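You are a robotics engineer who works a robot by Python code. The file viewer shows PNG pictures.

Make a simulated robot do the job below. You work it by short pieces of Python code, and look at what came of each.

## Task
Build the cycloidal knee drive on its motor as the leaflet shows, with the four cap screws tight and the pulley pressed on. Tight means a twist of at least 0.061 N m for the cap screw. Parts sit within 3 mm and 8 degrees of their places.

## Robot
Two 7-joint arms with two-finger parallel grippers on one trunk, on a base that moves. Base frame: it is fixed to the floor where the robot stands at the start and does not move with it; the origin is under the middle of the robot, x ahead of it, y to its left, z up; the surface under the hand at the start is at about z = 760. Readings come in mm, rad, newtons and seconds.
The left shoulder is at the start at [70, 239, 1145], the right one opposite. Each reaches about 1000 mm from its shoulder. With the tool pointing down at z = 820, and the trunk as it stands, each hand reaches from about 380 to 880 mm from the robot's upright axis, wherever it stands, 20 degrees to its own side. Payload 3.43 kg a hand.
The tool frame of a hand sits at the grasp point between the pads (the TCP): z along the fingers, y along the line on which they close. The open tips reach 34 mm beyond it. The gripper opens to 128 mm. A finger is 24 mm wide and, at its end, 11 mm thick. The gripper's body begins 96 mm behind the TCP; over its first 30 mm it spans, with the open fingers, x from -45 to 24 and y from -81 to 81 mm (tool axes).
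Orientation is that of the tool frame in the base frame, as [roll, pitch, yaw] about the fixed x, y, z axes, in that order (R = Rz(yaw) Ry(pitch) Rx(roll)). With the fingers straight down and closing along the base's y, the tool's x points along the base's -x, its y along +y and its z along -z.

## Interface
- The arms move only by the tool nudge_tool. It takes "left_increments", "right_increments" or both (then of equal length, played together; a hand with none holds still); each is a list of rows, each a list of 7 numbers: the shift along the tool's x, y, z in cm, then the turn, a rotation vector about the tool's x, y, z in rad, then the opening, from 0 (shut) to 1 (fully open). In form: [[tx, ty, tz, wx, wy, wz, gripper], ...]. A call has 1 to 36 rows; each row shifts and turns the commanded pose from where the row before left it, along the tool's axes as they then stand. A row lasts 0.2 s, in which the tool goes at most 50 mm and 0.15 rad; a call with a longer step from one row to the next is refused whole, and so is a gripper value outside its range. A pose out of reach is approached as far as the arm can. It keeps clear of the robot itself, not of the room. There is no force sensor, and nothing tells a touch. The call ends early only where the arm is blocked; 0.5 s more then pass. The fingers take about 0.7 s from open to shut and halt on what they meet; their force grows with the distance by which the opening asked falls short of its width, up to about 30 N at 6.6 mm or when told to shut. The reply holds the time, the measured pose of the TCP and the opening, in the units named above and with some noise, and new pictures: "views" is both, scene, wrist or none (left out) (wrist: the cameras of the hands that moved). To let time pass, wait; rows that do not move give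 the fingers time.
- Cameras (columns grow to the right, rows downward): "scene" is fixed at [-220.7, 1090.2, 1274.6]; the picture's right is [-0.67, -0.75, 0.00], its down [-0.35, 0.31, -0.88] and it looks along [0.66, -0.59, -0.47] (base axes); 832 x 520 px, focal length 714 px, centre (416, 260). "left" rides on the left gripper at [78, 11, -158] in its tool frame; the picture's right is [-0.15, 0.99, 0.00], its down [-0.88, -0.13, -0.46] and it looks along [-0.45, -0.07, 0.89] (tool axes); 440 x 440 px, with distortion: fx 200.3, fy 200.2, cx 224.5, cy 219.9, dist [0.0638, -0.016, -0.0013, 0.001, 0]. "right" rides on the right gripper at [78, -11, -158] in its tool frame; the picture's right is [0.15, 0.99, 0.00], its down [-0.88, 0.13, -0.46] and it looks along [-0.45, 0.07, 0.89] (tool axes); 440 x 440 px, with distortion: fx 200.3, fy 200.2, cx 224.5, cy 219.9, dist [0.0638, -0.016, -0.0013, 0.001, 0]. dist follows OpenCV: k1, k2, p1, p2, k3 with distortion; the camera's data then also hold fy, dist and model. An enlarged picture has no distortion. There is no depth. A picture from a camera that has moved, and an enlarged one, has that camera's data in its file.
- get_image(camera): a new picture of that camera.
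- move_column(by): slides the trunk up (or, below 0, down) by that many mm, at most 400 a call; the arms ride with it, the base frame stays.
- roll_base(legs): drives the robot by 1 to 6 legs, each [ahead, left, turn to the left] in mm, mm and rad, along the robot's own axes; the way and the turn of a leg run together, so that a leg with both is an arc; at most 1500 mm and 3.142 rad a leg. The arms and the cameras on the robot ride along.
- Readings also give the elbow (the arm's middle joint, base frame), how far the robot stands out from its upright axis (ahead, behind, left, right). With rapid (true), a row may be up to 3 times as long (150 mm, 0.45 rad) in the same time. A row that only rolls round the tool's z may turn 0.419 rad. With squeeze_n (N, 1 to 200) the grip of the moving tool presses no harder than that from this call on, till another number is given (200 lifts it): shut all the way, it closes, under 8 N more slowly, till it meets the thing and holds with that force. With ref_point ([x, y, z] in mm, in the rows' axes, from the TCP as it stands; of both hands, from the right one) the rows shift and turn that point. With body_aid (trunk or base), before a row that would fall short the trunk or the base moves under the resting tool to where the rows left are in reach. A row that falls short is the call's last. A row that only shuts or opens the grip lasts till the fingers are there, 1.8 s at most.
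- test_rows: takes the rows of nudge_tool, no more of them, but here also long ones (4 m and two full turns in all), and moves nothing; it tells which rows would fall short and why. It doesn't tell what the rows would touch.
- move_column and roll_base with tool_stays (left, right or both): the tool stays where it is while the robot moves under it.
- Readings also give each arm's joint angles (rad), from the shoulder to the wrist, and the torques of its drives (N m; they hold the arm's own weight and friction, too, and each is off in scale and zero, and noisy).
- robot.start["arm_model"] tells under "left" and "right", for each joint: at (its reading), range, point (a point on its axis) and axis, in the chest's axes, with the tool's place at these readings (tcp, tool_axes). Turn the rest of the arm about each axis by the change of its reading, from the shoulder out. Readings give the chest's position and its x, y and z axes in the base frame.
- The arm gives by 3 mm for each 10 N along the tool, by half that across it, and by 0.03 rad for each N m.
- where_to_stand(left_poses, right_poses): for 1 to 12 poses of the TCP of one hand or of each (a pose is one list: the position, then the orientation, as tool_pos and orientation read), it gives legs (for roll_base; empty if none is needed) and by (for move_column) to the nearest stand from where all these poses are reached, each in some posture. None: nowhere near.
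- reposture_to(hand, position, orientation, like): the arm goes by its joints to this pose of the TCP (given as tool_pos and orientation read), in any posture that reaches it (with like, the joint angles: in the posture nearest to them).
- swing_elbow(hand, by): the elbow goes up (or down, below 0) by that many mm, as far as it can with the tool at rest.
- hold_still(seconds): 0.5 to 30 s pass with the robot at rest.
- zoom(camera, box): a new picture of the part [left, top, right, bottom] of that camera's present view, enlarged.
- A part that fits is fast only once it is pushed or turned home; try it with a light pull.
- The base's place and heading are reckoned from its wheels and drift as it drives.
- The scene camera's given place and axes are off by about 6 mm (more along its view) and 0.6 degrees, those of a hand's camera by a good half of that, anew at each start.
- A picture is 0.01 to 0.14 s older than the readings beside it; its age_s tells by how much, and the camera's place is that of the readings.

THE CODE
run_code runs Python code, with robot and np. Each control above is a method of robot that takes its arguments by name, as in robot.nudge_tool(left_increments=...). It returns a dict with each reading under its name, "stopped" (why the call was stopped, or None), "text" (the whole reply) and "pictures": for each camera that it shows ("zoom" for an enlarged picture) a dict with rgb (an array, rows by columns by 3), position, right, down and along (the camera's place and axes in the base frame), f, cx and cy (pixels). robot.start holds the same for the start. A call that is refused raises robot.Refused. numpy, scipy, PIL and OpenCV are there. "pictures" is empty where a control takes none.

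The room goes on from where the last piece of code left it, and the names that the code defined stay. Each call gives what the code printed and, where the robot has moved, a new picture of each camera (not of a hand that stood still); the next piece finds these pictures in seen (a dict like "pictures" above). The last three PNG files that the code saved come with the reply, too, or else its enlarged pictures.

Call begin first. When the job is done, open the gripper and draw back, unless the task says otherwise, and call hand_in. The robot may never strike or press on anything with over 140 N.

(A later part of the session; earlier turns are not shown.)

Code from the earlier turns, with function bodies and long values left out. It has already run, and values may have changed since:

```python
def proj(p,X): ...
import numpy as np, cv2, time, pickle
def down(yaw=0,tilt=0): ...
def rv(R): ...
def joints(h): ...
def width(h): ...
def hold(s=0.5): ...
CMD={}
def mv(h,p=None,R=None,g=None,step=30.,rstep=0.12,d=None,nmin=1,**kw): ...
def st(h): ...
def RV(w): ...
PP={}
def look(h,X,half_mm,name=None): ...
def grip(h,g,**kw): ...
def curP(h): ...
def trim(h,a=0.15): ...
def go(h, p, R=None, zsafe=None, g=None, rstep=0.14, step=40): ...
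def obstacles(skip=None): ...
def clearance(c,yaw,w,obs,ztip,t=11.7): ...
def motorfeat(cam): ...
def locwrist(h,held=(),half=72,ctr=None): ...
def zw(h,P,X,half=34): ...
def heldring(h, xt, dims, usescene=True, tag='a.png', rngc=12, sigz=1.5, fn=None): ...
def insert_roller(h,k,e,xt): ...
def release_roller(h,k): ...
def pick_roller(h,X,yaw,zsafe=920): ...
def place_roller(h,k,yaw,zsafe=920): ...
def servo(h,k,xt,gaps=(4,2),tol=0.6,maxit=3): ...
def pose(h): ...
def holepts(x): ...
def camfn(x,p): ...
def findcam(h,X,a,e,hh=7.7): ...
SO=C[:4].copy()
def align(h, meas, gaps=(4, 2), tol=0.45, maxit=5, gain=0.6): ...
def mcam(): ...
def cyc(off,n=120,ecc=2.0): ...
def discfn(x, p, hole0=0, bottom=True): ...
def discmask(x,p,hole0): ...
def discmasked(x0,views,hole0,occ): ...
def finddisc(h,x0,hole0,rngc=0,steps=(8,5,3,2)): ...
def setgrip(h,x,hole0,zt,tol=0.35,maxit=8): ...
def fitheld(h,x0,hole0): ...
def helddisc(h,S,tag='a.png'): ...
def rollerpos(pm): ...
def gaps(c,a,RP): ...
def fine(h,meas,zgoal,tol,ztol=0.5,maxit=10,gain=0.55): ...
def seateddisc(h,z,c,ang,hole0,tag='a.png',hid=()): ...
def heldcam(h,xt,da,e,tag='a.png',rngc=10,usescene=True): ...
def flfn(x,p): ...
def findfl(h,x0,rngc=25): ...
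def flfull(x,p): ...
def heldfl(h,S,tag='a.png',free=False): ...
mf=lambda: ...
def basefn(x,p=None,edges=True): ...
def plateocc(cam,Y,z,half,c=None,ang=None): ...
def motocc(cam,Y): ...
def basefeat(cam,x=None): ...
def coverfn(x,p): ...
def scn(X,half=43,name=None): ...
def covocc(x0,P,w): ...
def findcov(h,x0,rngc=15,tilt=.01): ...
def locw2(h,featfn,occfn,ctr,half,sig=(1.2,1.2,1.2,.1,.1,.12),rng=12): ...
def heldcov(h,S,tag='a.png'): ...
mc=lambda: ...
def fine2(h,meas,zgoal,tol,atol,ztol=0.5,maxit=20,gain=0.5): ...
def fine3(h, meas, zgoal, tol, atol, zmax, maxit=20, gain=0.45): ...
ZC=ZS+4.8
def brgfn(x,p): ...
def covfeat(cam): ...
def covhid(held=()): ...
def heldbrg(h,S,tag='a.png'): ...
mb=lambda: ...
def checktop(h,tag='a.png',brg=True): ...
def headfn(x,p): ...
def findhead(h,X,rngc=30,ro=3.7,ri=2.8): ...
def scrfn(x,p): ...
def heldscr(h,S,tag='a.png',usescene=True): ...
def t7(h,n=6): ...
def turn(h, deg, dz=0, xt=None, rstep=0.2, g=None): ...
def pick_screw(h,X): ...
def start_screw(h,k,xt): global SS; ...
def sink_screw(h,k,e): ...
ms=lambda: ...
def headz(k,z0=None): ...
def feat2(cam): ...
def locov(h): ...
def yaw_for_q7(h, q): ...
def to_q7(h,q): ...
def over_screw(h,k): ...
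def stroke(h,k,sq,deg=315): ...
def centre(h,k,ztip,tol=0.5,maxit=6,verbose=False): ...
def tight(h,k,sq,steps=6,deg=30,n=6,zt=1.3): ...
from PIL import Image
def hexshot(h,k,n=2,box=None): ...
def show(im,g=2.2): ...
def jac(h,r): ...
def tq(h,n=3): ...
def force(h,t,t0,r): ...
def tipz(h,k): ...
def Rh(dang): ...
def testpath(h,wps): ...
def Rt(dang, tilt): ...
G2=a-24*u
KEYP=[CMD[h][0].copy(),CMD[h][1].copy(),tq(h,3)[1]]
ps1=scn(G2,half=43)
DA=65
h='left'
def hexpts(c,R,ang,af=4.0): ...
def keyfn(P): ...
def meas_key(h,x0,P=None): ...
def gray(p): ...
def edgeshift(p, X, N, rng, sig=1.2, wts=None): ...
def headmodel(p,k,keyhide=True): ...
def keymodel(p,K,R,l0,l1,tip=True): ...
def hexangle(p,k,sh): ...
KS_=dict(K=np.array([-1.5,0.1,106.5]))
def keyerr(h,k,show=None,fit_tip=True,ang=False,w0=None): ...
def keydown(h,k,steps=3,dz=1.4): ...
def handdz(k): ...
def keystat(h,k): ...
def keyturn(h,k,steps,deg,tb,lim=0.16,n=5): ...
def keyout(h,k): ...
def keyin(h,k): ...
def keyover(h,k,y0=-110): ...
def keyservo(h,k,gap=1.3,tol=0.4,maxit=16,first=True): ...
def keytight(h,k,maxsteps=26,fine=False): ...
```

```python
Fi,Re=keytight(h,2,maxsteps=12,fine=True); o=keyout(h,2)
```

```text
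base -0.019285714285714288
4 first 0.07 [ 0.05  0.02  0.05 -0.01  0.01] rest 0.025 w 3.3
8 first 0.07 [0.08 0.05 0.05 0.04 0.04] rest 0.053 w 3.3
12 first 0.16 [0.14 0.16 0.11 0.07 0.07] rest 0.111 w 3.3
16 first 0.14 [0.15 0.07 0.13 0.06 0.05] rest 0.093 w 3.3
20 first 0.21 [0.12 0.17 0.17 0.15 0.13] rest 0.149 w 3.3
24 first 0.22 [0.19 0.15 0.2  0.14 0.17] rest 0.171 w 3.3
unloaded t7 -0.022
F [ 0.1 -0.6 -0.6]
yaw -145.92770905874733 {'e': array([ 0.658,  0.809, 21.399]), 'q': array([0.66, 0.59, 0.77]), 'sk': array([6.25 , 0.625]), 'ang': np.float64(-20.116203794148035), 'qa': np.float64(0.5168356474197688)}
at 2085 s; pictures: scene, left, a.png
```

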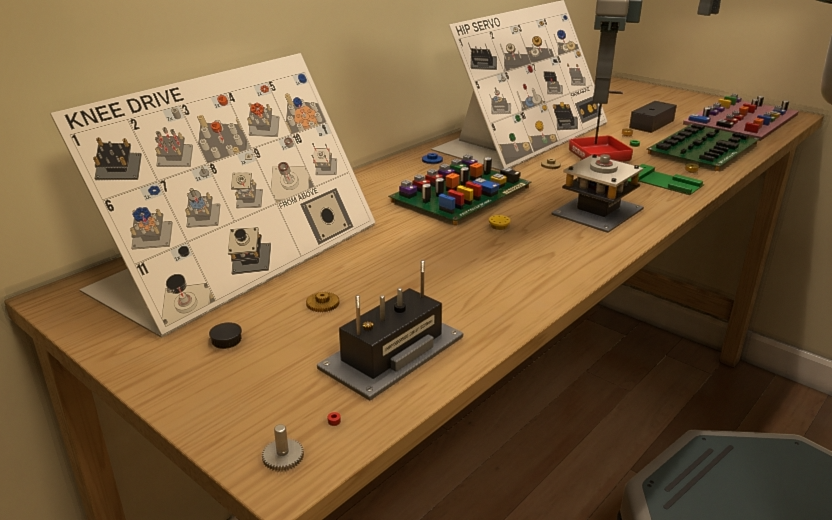

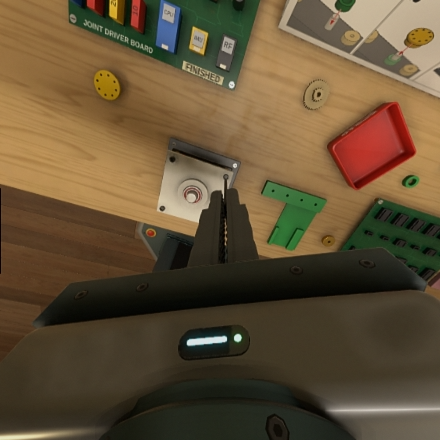

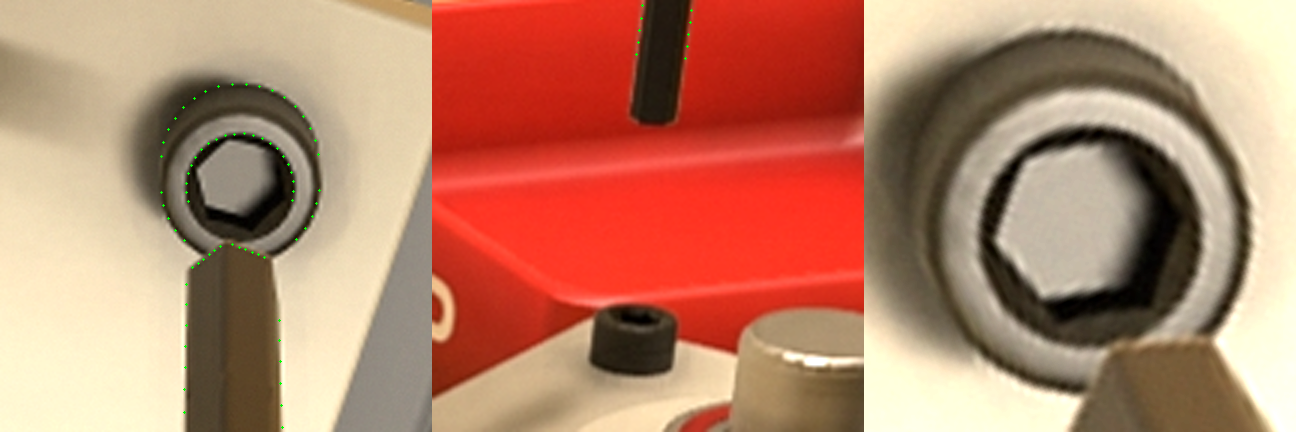

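```python
def keyover(h,k,y0=-130):
    mv(h,[CMD[h][0][0],CMD[h][0][1],995],step=12)
    if joints(h)[6]<-1.8: turn(h,-90,rstep=0.25)
    mv(h,R=down(y0),rstep=0.14)
    Kw=down(y0)@KS_['K']
    mv(h,[SO[k][0]-Kw[0],SO[k][1]-Kw[1]-2.5,995],step=20); mv(h,d=[0,0,-18],step=8)
    o=keyerr(h,k,'c.png',ang=True); print({k_:o[k_] for k_ in ('e','q','sk','ang','qa')})
    yw=(o['ang']-y0+30)%60-30+y0
    Kw2=down(yw)@KS_['K']; mv(h,d=[Kw[0]-Kw2[0]-o['e'][0],Kw[1]-Kw2[1]-o['e'][1],0],R=down(yw))
    o=keyerr(h,k,'b.png',ang=True); print(yw,{k_:o[k_] for k_ in ('e','q','sk','ang','qa')}); st(h)
    return o
o=keyover(h,1)
dep=keyin(h,1)
if dep is not None and dep<-1.2:
    Fi,Re=keytight(h,1,maxsteps=10,fine=True); o=keyout(h,1)
```

```text
{'e': array([ 2.905,  1.041, 17.994]), 'q': array([0.61, 0.32, 0.72]), 'sk': array([  5.625, -12.125]), 'ang': np.float64(-6.952675096258332), 'qa': np.float64(0.43348335578323194)}
-126.95267509625833 {'e': array([-0.942, -0.623, 22.845]), 'q': array([0.62, 0.51, 0.73]), 'sk': array([ 5.5  , -0.125]), 'ang': np.float64(-6.309144221140272), 'qa': np.float64(0.3841770067801933)}
left p [386.9 128.1 975.5] yaw -127.1 z [ 0.005 -0.005 -1.   ] err [ 1.284  4.136 -1.5  ] [-0.308 -0.313 -0.106] w 3.3 q [ 1.656  0.614 -1.735  2.461  1.515 -1.44  -0.377]
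e [-0.932 -0.557 22.766] [0.62 0.5  0.73]
e [-0.891  0.155  4.922] [0.54 0.   0.77]
e [-0.541  0.18   2.272] [0.54 0.   0.78]
e [-0.24   0.159  2.567] [0.54 0.   0.75]
e [ 0.893 -0.436  2.159] [0.52 0.   0.71]
e [-0.291 -0.573  2.062] [0.6  0.   0.79]
e [-0.299 -0.587  2.019] [0.6 0.  0.8]
e [-0.763  0.096  2.296] [0.55 0.   0.8 ]
e [-0.346  0.127  1.762] [0.55 0.   0.77]
F [ 0.1  0.4 -0.2] dz (np.float64(-1.06), 0.97)
F [ 0.1  0.6 -0.1] dz (np.float64(-2.32), 0.94)
F [-1.   1.1 -0.5] dz (np.float64(-3.06), 0.92)
F [-0.7  0.1 -3.7] dz (np.float64(-3.43), 0.92)
F [-0.8 -0.2 -7.2] dz (np.float64(-3.36), 0.92)
start [-0.346  0.127  1.762] now [ 0.077  0.018 -1.731] depth by hand -1.5978045017616158
base -0.029285714285714283
4 first 0.01 [ 0.04  0.05  0.03  0.01 -0.01] rest 0.025 w 3.3
8 first 0.02 [ 0.03  0.01 -0.02  0.    0.04] rest 0.013 w 3.3
12 first 0.18 [0.16 0.15 0.18 0.16 0.17] rest 0.165 w 3.3
unloaded t7 -0.028
F [0.1 1.6 0.8]
yaw -133.94310797911297 {'e': array([-0.165,  1.011, 22.621]), 'q': array([0.6 , 0.41, 0.71]), 'sk': array([ 6.125, -6.25 ]), 'ang': np.float64(-7.001341091661047), 'qa': np.float64(0.4155066596705937)}
at 2134 s; pictures: scene, left, c.png, b.png, a.png
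```

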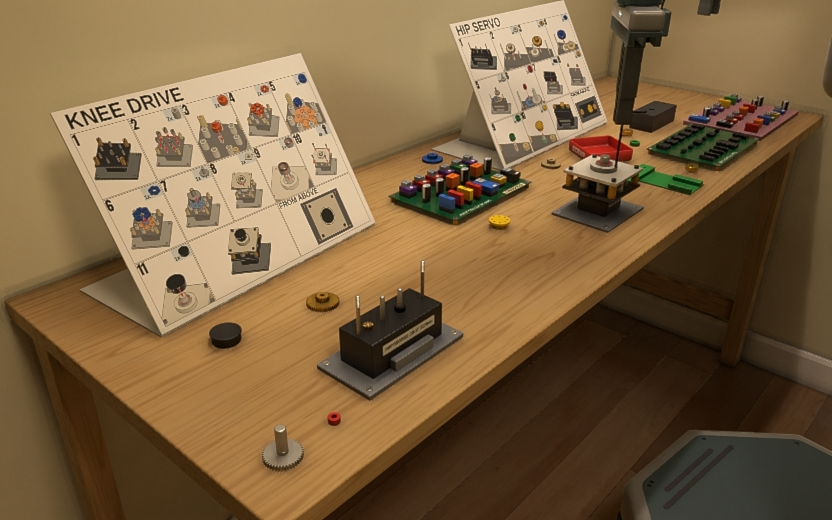

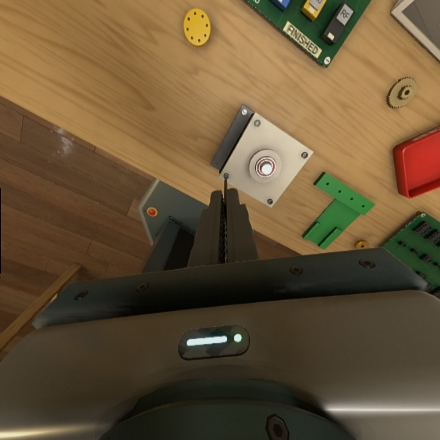

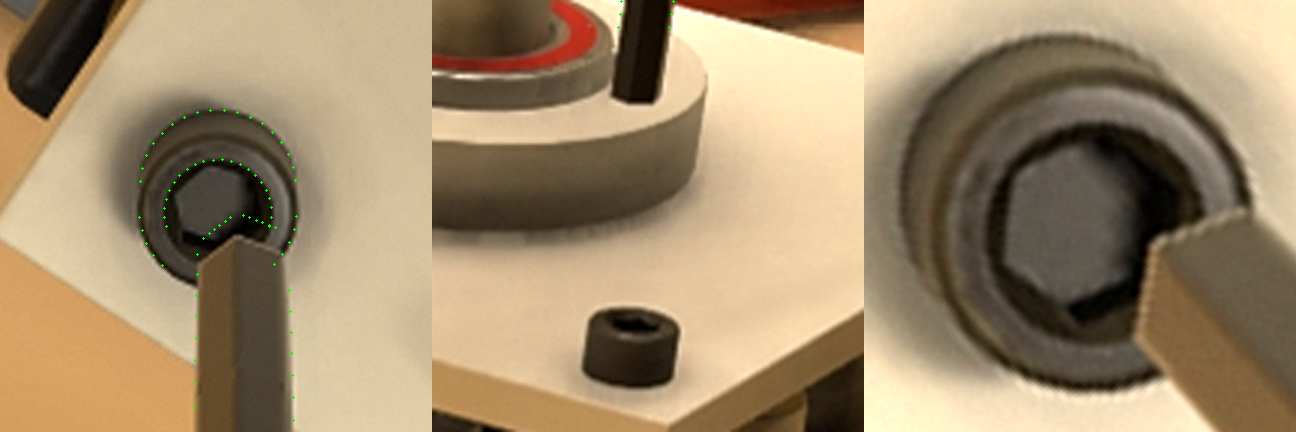

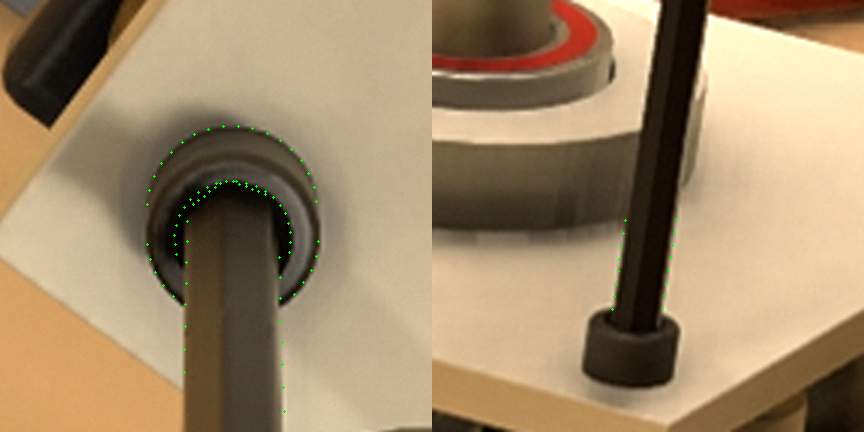

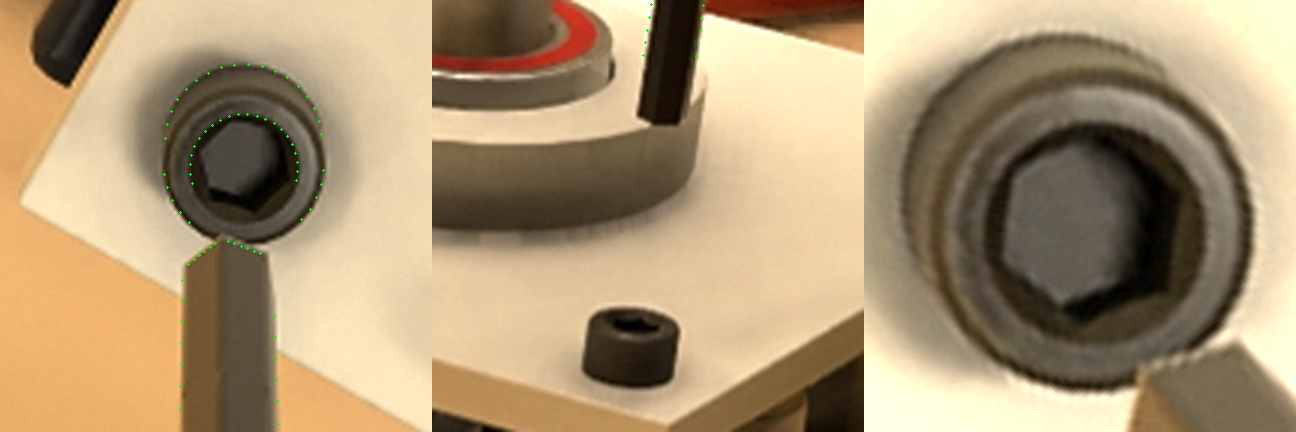

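```python
h='left'
mv(h,d=[0,0,40],step=15)
Rr2=Rt(DA,80); RL2=np.stack([-Rr2[:,1],-Rr2[:,2],Rr2[:,0]],1); pR2=np.array([502,190,1086.])
KC2=pR2+Rr2@[-68.6,0,28]; pL2=KC2-14*RL2[:,2]; print(KC2,pL2,np.linalg.det(RL2))
wp=[([480,300,1100],down(-150)),([500,430,1180],down(-190)),(pL2+[-20,200,20],RL2),(pL2+Rr2[:,2]*50,RL2),(pL2,RL2)]
t=testpath(h,wp); print(t)
if 'every row' in t[1]:
    for p,R in wp[:3]: mv(h,p,R,step=25); print(hold(0.5)['left_elbow'])
    st(h)
    wpr=[([520,-50,1086],down(20)),(pR2,down(DA))]+[(pR2,Rt(DA,tl)) for tl in (20,45,60,70,80)]
    t=testpath('right',wpr); print(t)
    if 'every row' in t[1]:
        for p,R in wpr:
            mv('right',p,R,step=25,rstep=0.1,g=20/128); r=hold(0.5); print(r['right_elbow'],r['right_joint angles'])
            if r['right_elbow'][2]<935: break
        st('right')
```

```text
[ 518.688  225.787 1148.696] [ 519.715  227.991 1162.483] 0.9999999999999997
([3, 5, 6, 8, 9], 'every row is in reach')
[305.8, 594.3, 1291.9]
[243.7, 629.5, 1291.1]
[245.4, 629.8, 1284.3]
left p [ 500.3  433.5 1178.3] yaw 155.0 z [-0.07  -0.168 -0.983] err [ 0.585  5.509 -4.183] [-0.588 -0.169  0.075] w 3.3 q [ 1.826  1.213 -1.396  1.803  1.95  -1.901 -2.883]
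([3, 6, 7, 9, 10, 11, 12], 'every row is in reach')
[477.5, -381.2, 1262.1] [1.642, 0.421, -1.391, 1.962, -1.435, 1.737, -1.927]
[492.3, -146.2, 1269.2] [1.656, -0.145, -1.403, 1.494, -1.504, 1.73, -2.621]
[505.7, -215.8, 1240.0] [1.585, 0.019, -1.361, 1.798, -1.726, 1.494, -2.499]
[500.0, -287.5, 1174.4] [1.428, 0.182, -1.34, 2.084, -2.135, 1.239, -2.363]
[482.0, -314.7, 1114.9] [1.272, 0.255, -1.33, 2.192, -2.449, 1.094, -2.316]
[462.6, -327.3, 1061.9] [1.147, 0.286, -1.311, 2.227, -2.66, 0.981, -2.309]
[429.4, -334.2, 1004.3] [0.99, 0.3, -1.253, 2.231, -2.84, 0.85, -2.349]
right p [ 502.6  188.9 1086.3] yaw 64.8 z [ 0.419  0.891 -0.173] err [ 0.6 -1.1  0.3] [ 0.053  0.014 -0.191] w 20.2 q [ 0.99   0.3   -1.253  2.231 -2.84   0.85  -2.349]
at 2159 s; pictures: scene, right, left
```

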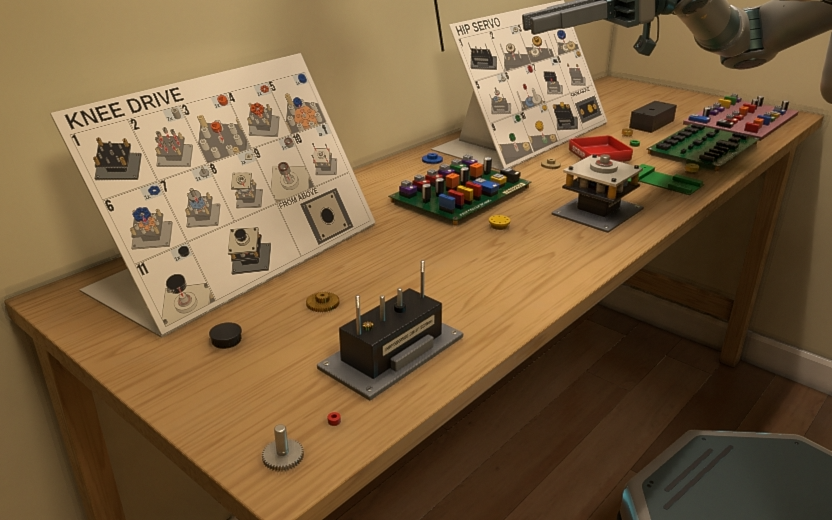

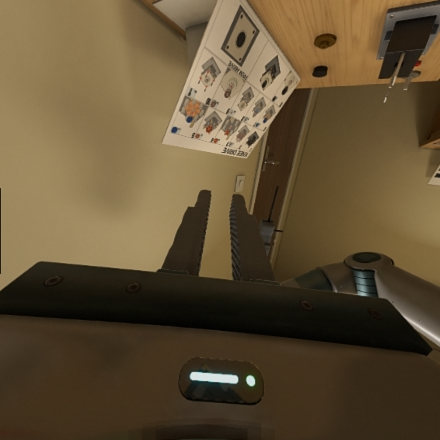

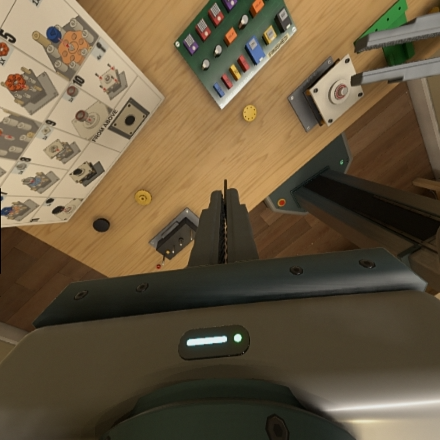

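```python
def resync(h,n=4):
    ps_=[];Rs=[]
    for i in range(n):
        hold(0.5); p,R=pose(h); ps_.append(p); Rs.append(rv(R@CMD[h][1].T))
    CMD[h]=[np.mean(ps_,0),RV(np.mean(Rs,0))@CMD[h][1]]
mv(h,pL2+Rr2[:,2]*90,RL2,step=25); st(h)
resync('left')
mv(h,pL2+Rr2[:,2]*35,RL2,step=12); hold(0.5); st(h)
KG=pR2+Rr2@[0,0,28]
pk=look('left',KG+Rr2[:,2]*17,40); Image.fromarray(pk['rgb']).resize((880,880),Image.BICUBIC).save('a.png')
pk=look('right',KG+Rr2[:,2]*17,40); Image.fromarray(pk['rgb']).resize((880,880),Image.BICUBIC).save('b.png')
print(proj(pk,[pR2+Rr2@np.array(v) for v in ([24,0,63],[0,0,63],[-40,0,63])])*2)
ps=scn(KG+[0,10,-20],half=43,name='c.png'); print(proj(ps,[pR2+Rr2@np.array([24,0,63])]))
```

```text
left p [ 558.   313.5 1142.8] yaw 155.0 z [-0.07  -0.168 -0.983] err [ 0.827  5.181 -4.055] [-0.588 -0.169  0.075] w 3.3 q [ 1.775  0.969 -1.433  1.794  1.92  -1.756 -2.686]
left p [ 534.6  258.6 1157.8] yaw 155.0 z [-0.072 -0.157 -0.985] err [ 0.318 -0.629  1.395] [ 0.025 -0.075  0.019] w 3.3 q [ 1.796  0.897 -1.407  1.888  1.958 -1.745 -2.513]
[[488.114 121.354]
 [452.918 364.699]
 [401.087 723.063]]
[[327.09  271.071]]
at 2166 s; pictures: scene, left, a.png, b.png, c.png
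```

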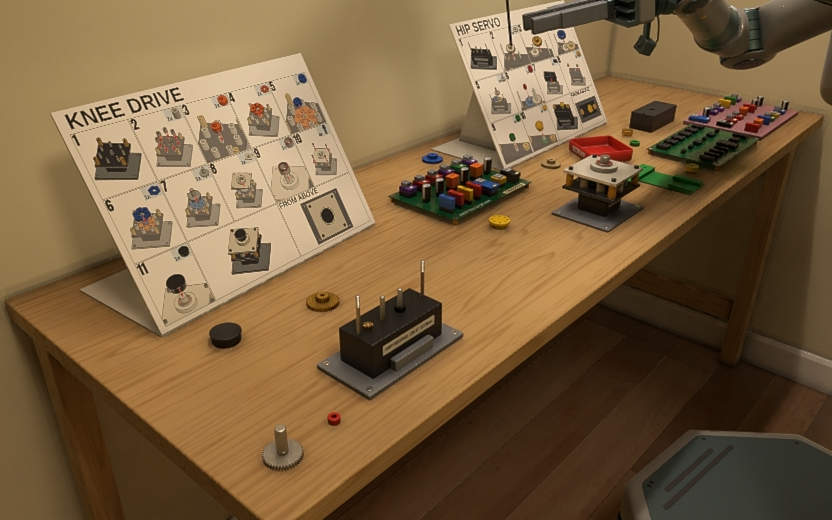

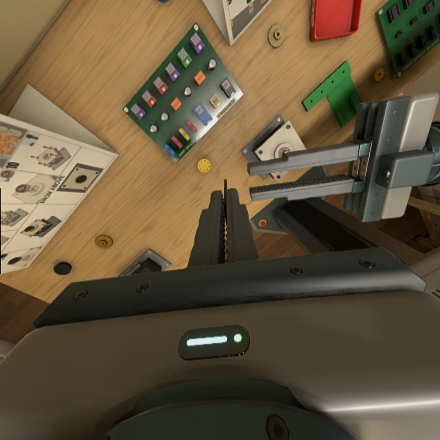

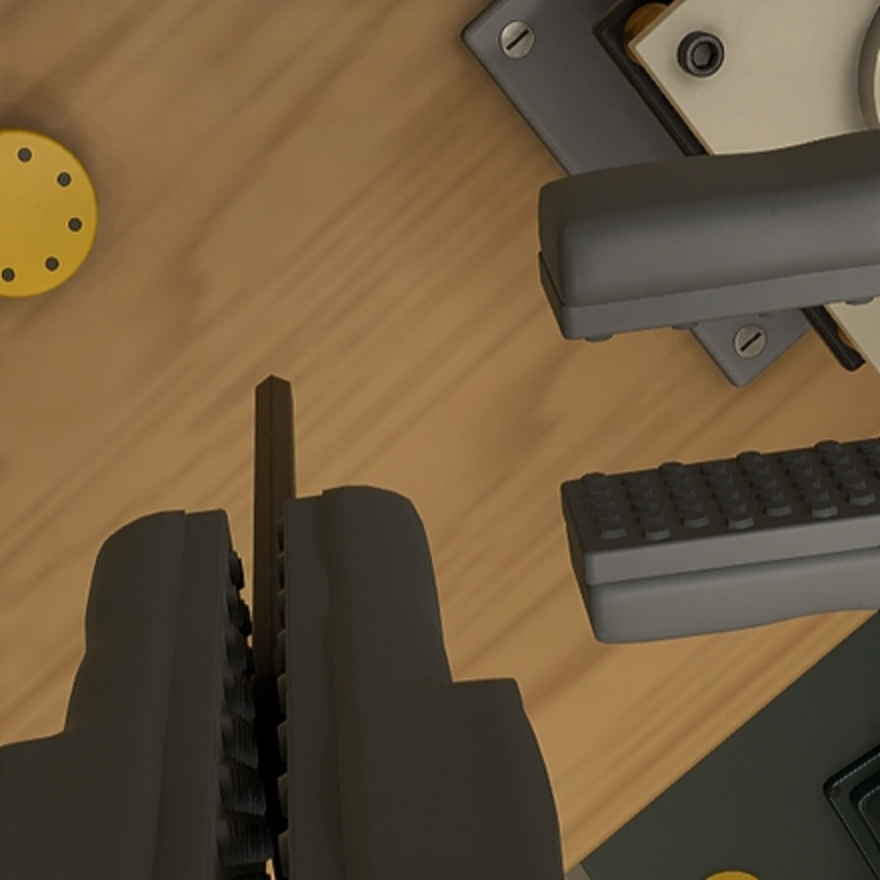

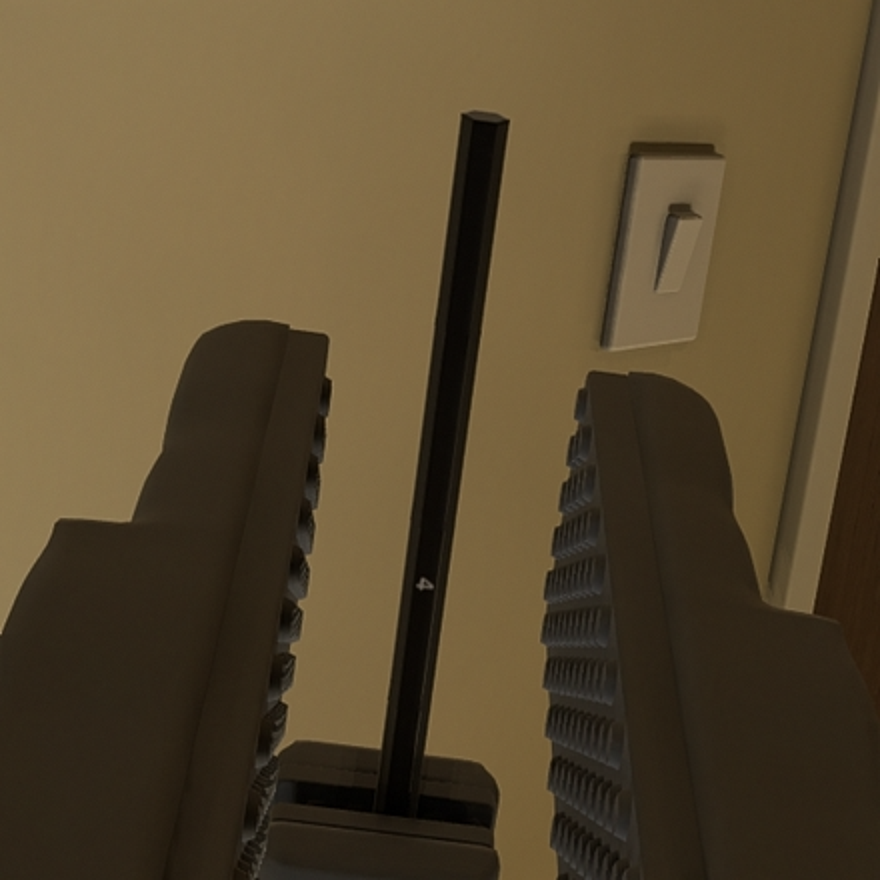

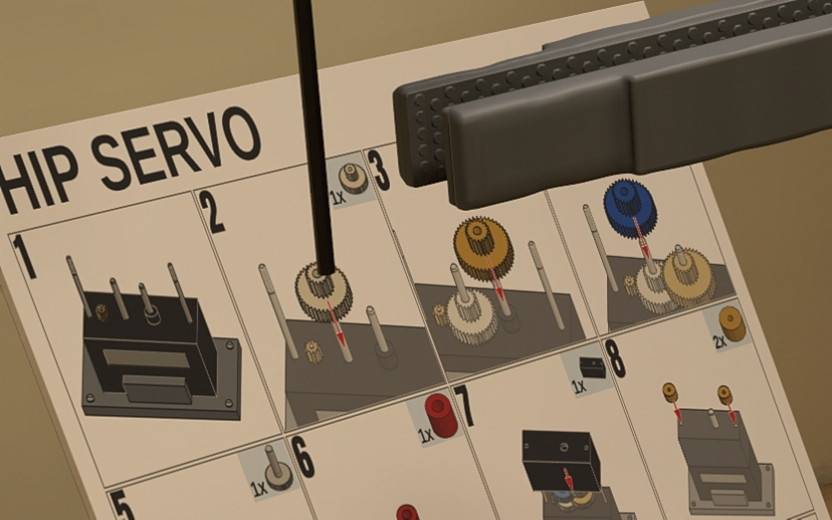

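```python
mv('left',pL2-Rr2[:,2]*0.5,RL2,step=8); hold(0.6); st('left')
pk=look('right',KG,40); Image.fromarray(pk['rgb']).resize((880,880),Image.BICUBIC).save('a.png')
print(proj(pk,[pR2+Rr2@np.array(v) for v in ([24,0,28],[0,0,28],[-40,0,28])])*2)
grip('right',0.0,squeeze_n=30); hold(0.8); print(width('right'),width('left'))
ps=scn(KG+[0,10,-20],half=43,name='c.png')
pk=look('left',KG,40); Image.fromarray(pk['rgb']).resize((880,880),Image.BICUBIC).save('b.png')
```

```text
left p [ 518.6  227.4 1163.6] yaw 155.0 z [-0.072 -0.157 -0.985] err [-0.907 -0.144  1.03 ] [ 0.025 -0.075  0.019] w 3.3 q [ 1.819  0.855 -1.41   1.941  1.984 -1.716 -2.419]
[[484.166 179.702]
 [446.511 434.796]
 [392.11  803.336]]
3.6 3.3
at 2170 s; pictures: scene, right, left, a.png, c.png, b.png
```

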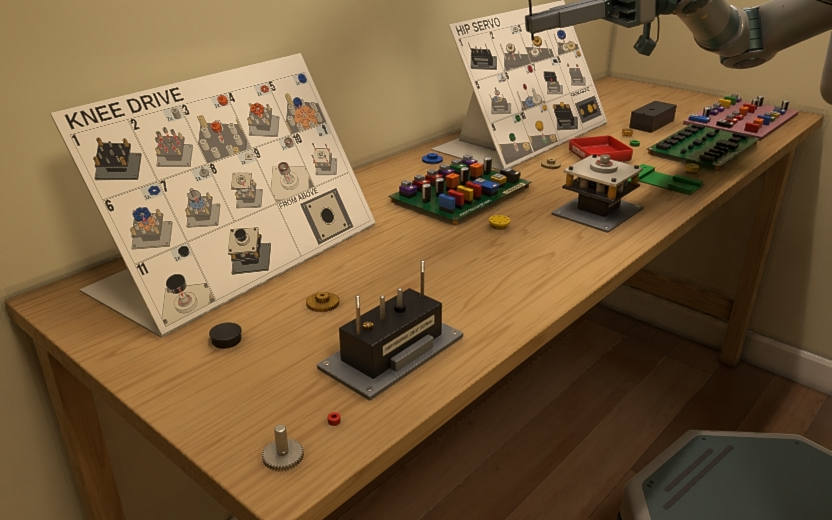

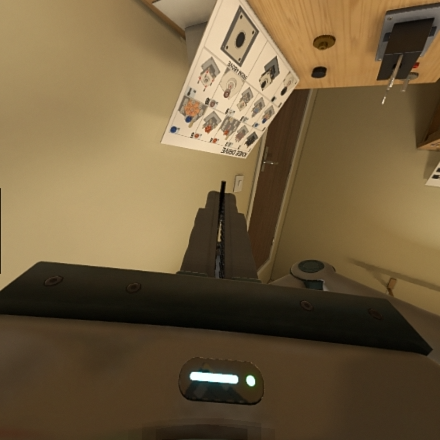

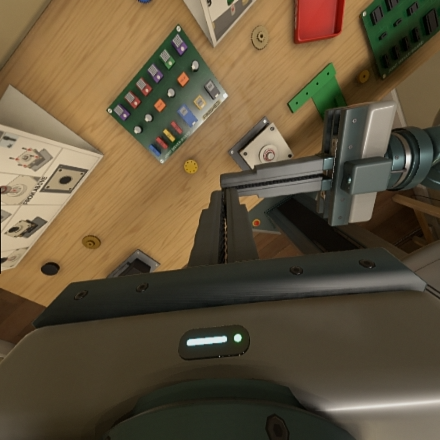

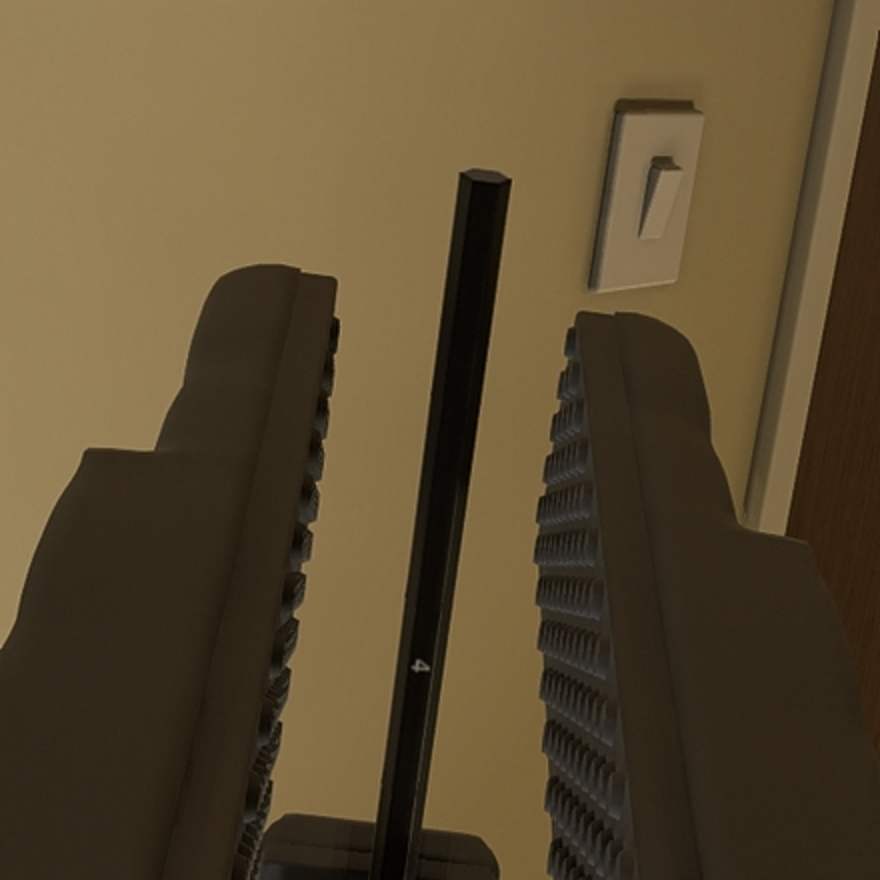

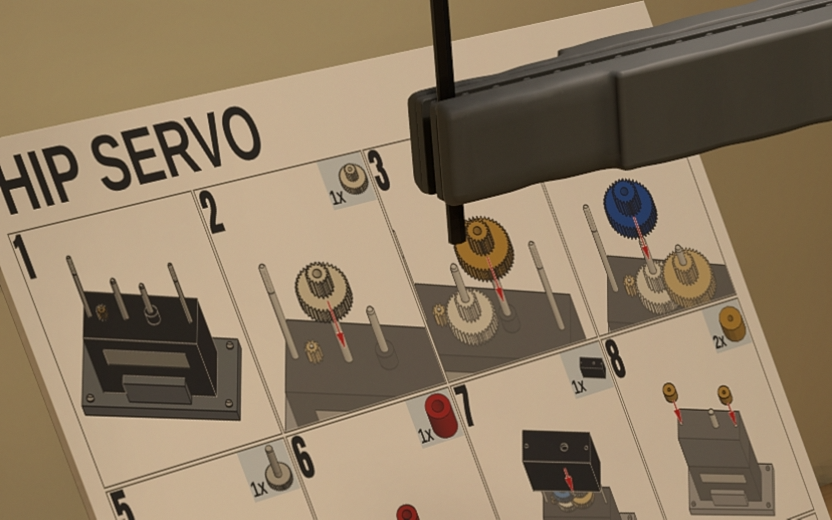

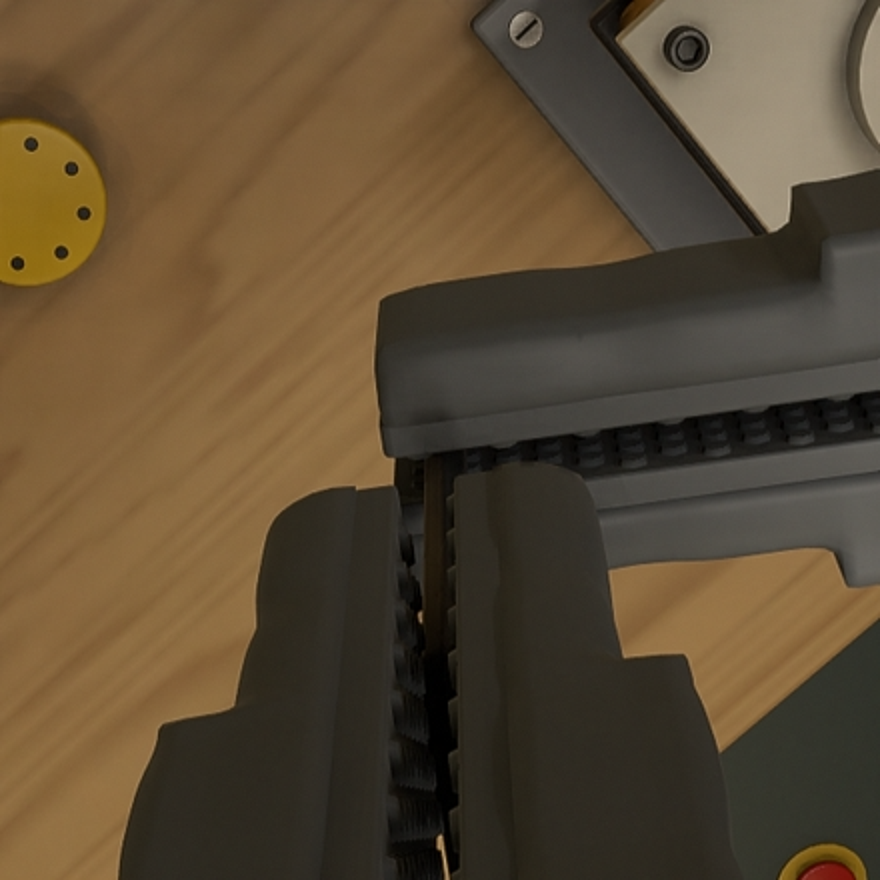

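```python
grip('left',30/128); hold(0.6); print(width('right'))
mv('left',d=-RL2[:,2]*45,step=10)
wp=[([510,330,1210],down(-160)),([500,420,1180],down(-80)),([500,450,1120],down(0))]
t=testpath('left',wp); print(t)
for p,R in wp: mv('left',p,R,step=25,rstep=0.14)
st('left')
h='right'
wp=[(pR2,Rt(DA,tl)) for tl in (65,45,20,0)]+[([520,0,1060],down(0)),([450,-85,980],down(-83.3)),([400,-85,900],down(-83.3)),(KEYP[0]+[0,0,30],KEYP[1])]
t=testpath(h,wp+[(KEYP[0],KEYP[1])]); print(t)
if 'every row' in t[1]:
    for p,R in wp:
        mv(h,p,R,step=20,rstep=0.1); r=hold(0.5); print(r['right_elbow'],width(h))
        if r['right_elbow'][2]<935: break
    st(h)
    pk=look(h,G2+[0,-15,30],50,'a.png'); ps=scn(G2+[0,0,15],half=43,name='b.png')
```

```text
3.6
([2, 6, 10], 'every row is in reach')
left p [ 499.5  451.5 1122.2] yaw 0.1 z [ 0.001  0.009 -1.   ] err [-0.5  1.5  2.2] [ 0.492 -0.057  0.091] w 30.5 q [ 2.108  1.241 -1.859  1.946  1.801 -1.719  0.695]
([1, 2, 4, 5, 8, 12, 13, 14, 15], 'every row is in reach')
[470.7, -317.4, 1082.2] 3.6
[498.0, -284.4, 1165.3] 3.6
[504.4, -210.8, 1238.1] 3.6
[491.9, -147.1, 1266.4] 3.6
[492.0, -335.1, 1247.0] 3.6
[461.8, -421.4, 1192.0] 3.6
[451.3, -417.5, 1140.9] 3.6
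[439.9, -416.2, 1082.4] 3.6
right p [376.7 -83.5 831.1] yaw -83.0 z [-0.001 -0.005 -1.   ] err [ 0.113 -0.728 -0.05 ] [-0.295  0.056  0.302] w 3.6 q [ 1.21   0.499 -1.71   2.325 -2.016  1.569  0.161]
at 2197 s; pictures: scene, right, left, a.png, b.png
```

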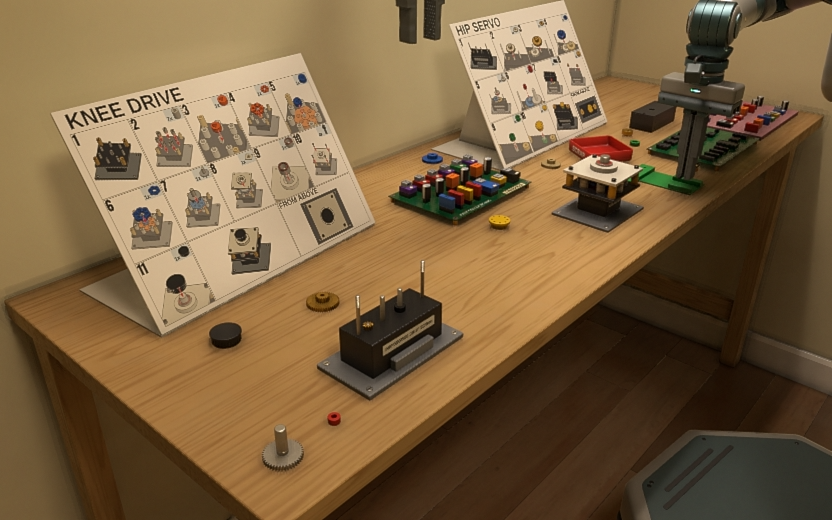

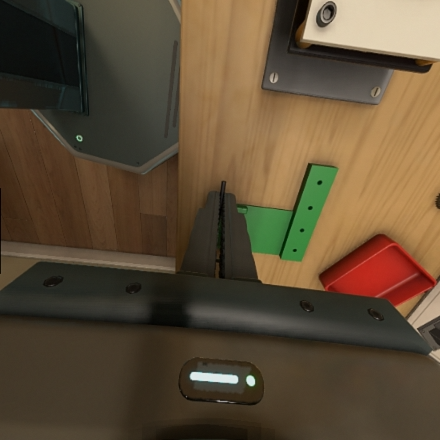

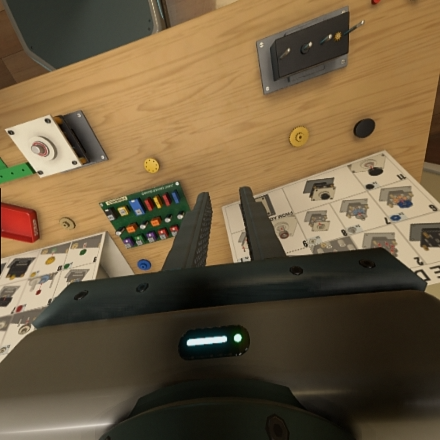

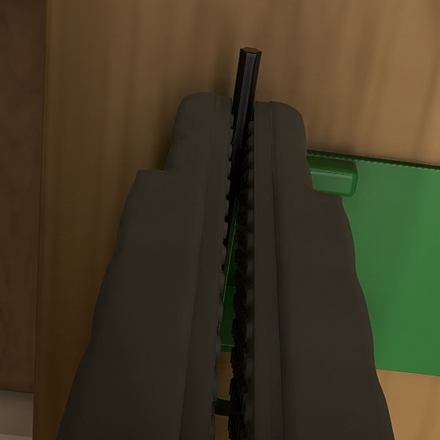

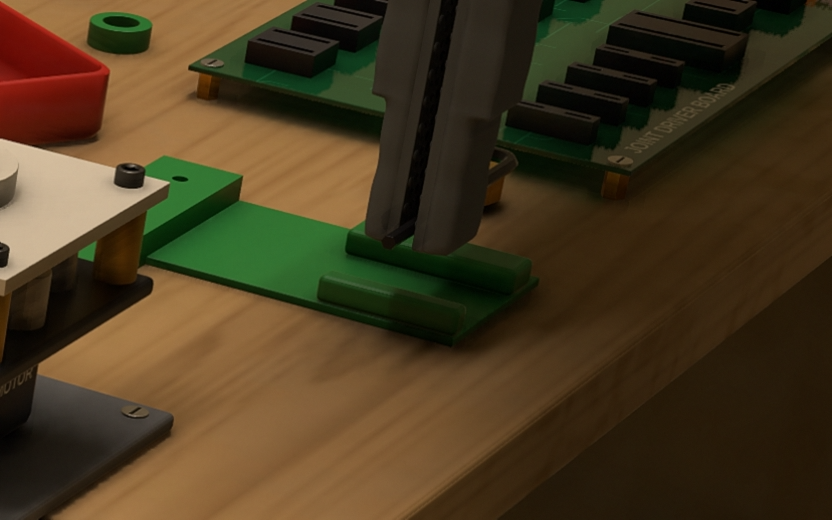

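```python
mv(h,KEYP[0]+[0,0.7,4],step=6); hold(0.5); t0,p0,r=tq(h,2)
for dz in (2.5,1.2):
    mv(h,KEYP[0]+[0,0.7,dz],step=1.5); t,p,r=tq(h,2); print(p,force(h,t,t0,r).round(1))
ps=scn(G2,half=43)
Image.fromarray(np.hstack([cv2.resize(x['rgb'][150:330,300:560],None,fx=3,fy=3,interpolation=cv2.INTER_CUBIC) for x in (ps1,ps)])).point(lambda v:min(255,int(v*1.8))).save('a.png')
```

```text
[378.3 -82.  804.8] [-0.4  0.4 -0. ]
[379.2 -82.4 803.1] [ 0.2  0.9 -1.4]
at 2203 s; pictures: scene, right, a.png
```

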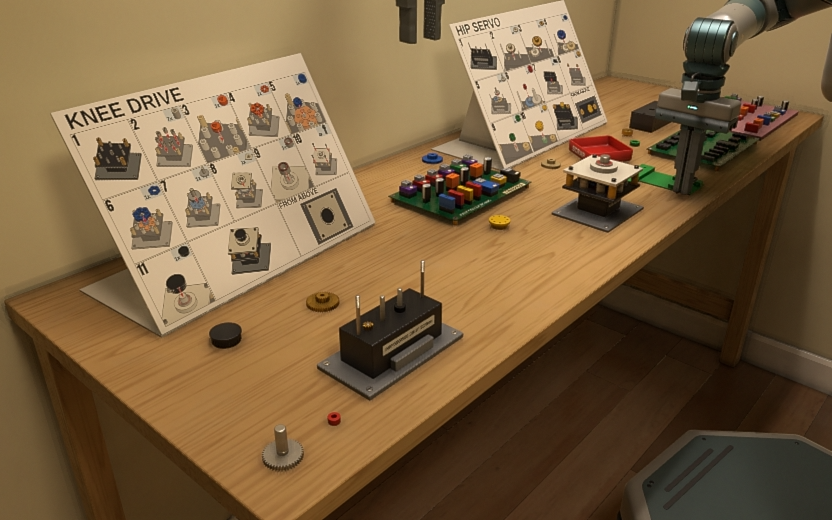

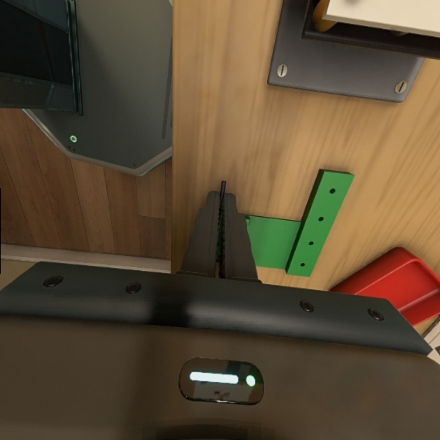

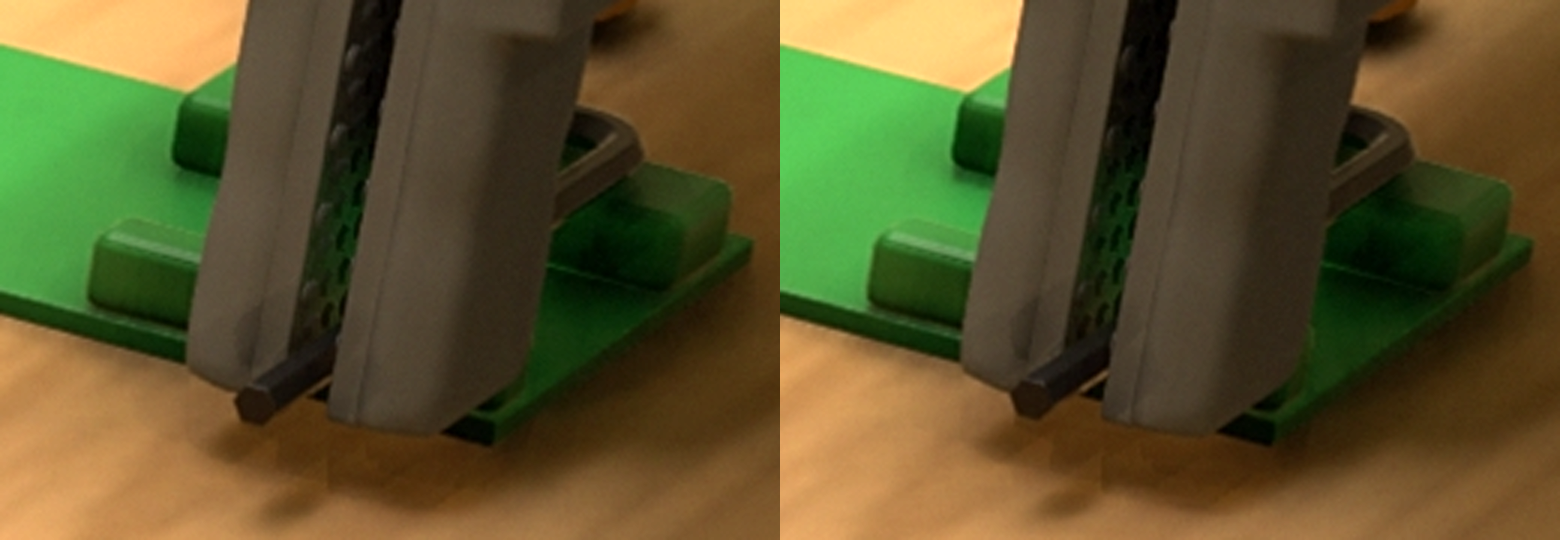

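```python
grip(h,18/128,squeeze_n=200); hold(0.8)
mv(h,d=[0,0,45],step=8,g=30/128); hold(0.5)
pk=look(h,G2+[0,-15,0],55,'a.png')
go(h,[520,-330,1060],down(0),zsafe=1000,g=0.4); st(h); print(hold(0.5)['right_elbow'])
ps=scn(np.array([385,-110,775.]),half=50,name='b.png')
print(PP['pulley'])
c=np.array([506.6,769.2,768]); ps=scn(c,half=43,name='c.png')
```

```text
right p [ 519.  -332.4 1056. ] yaw -0.1 z [ 0.001 -0.002 -1.   ] err [-1.  -2.4 -4. ] [-0.091 -0.057 -0.091] w 51.2 q [ 1.449  1.04  -1.216  2.063 -1.51   1.819 -2.119]
[321.0, -589.3, 1208.8]
[506.599 769.178 772.   ]
at 2212 s; pictures: scene, right, a.png, b.png, c.png
```

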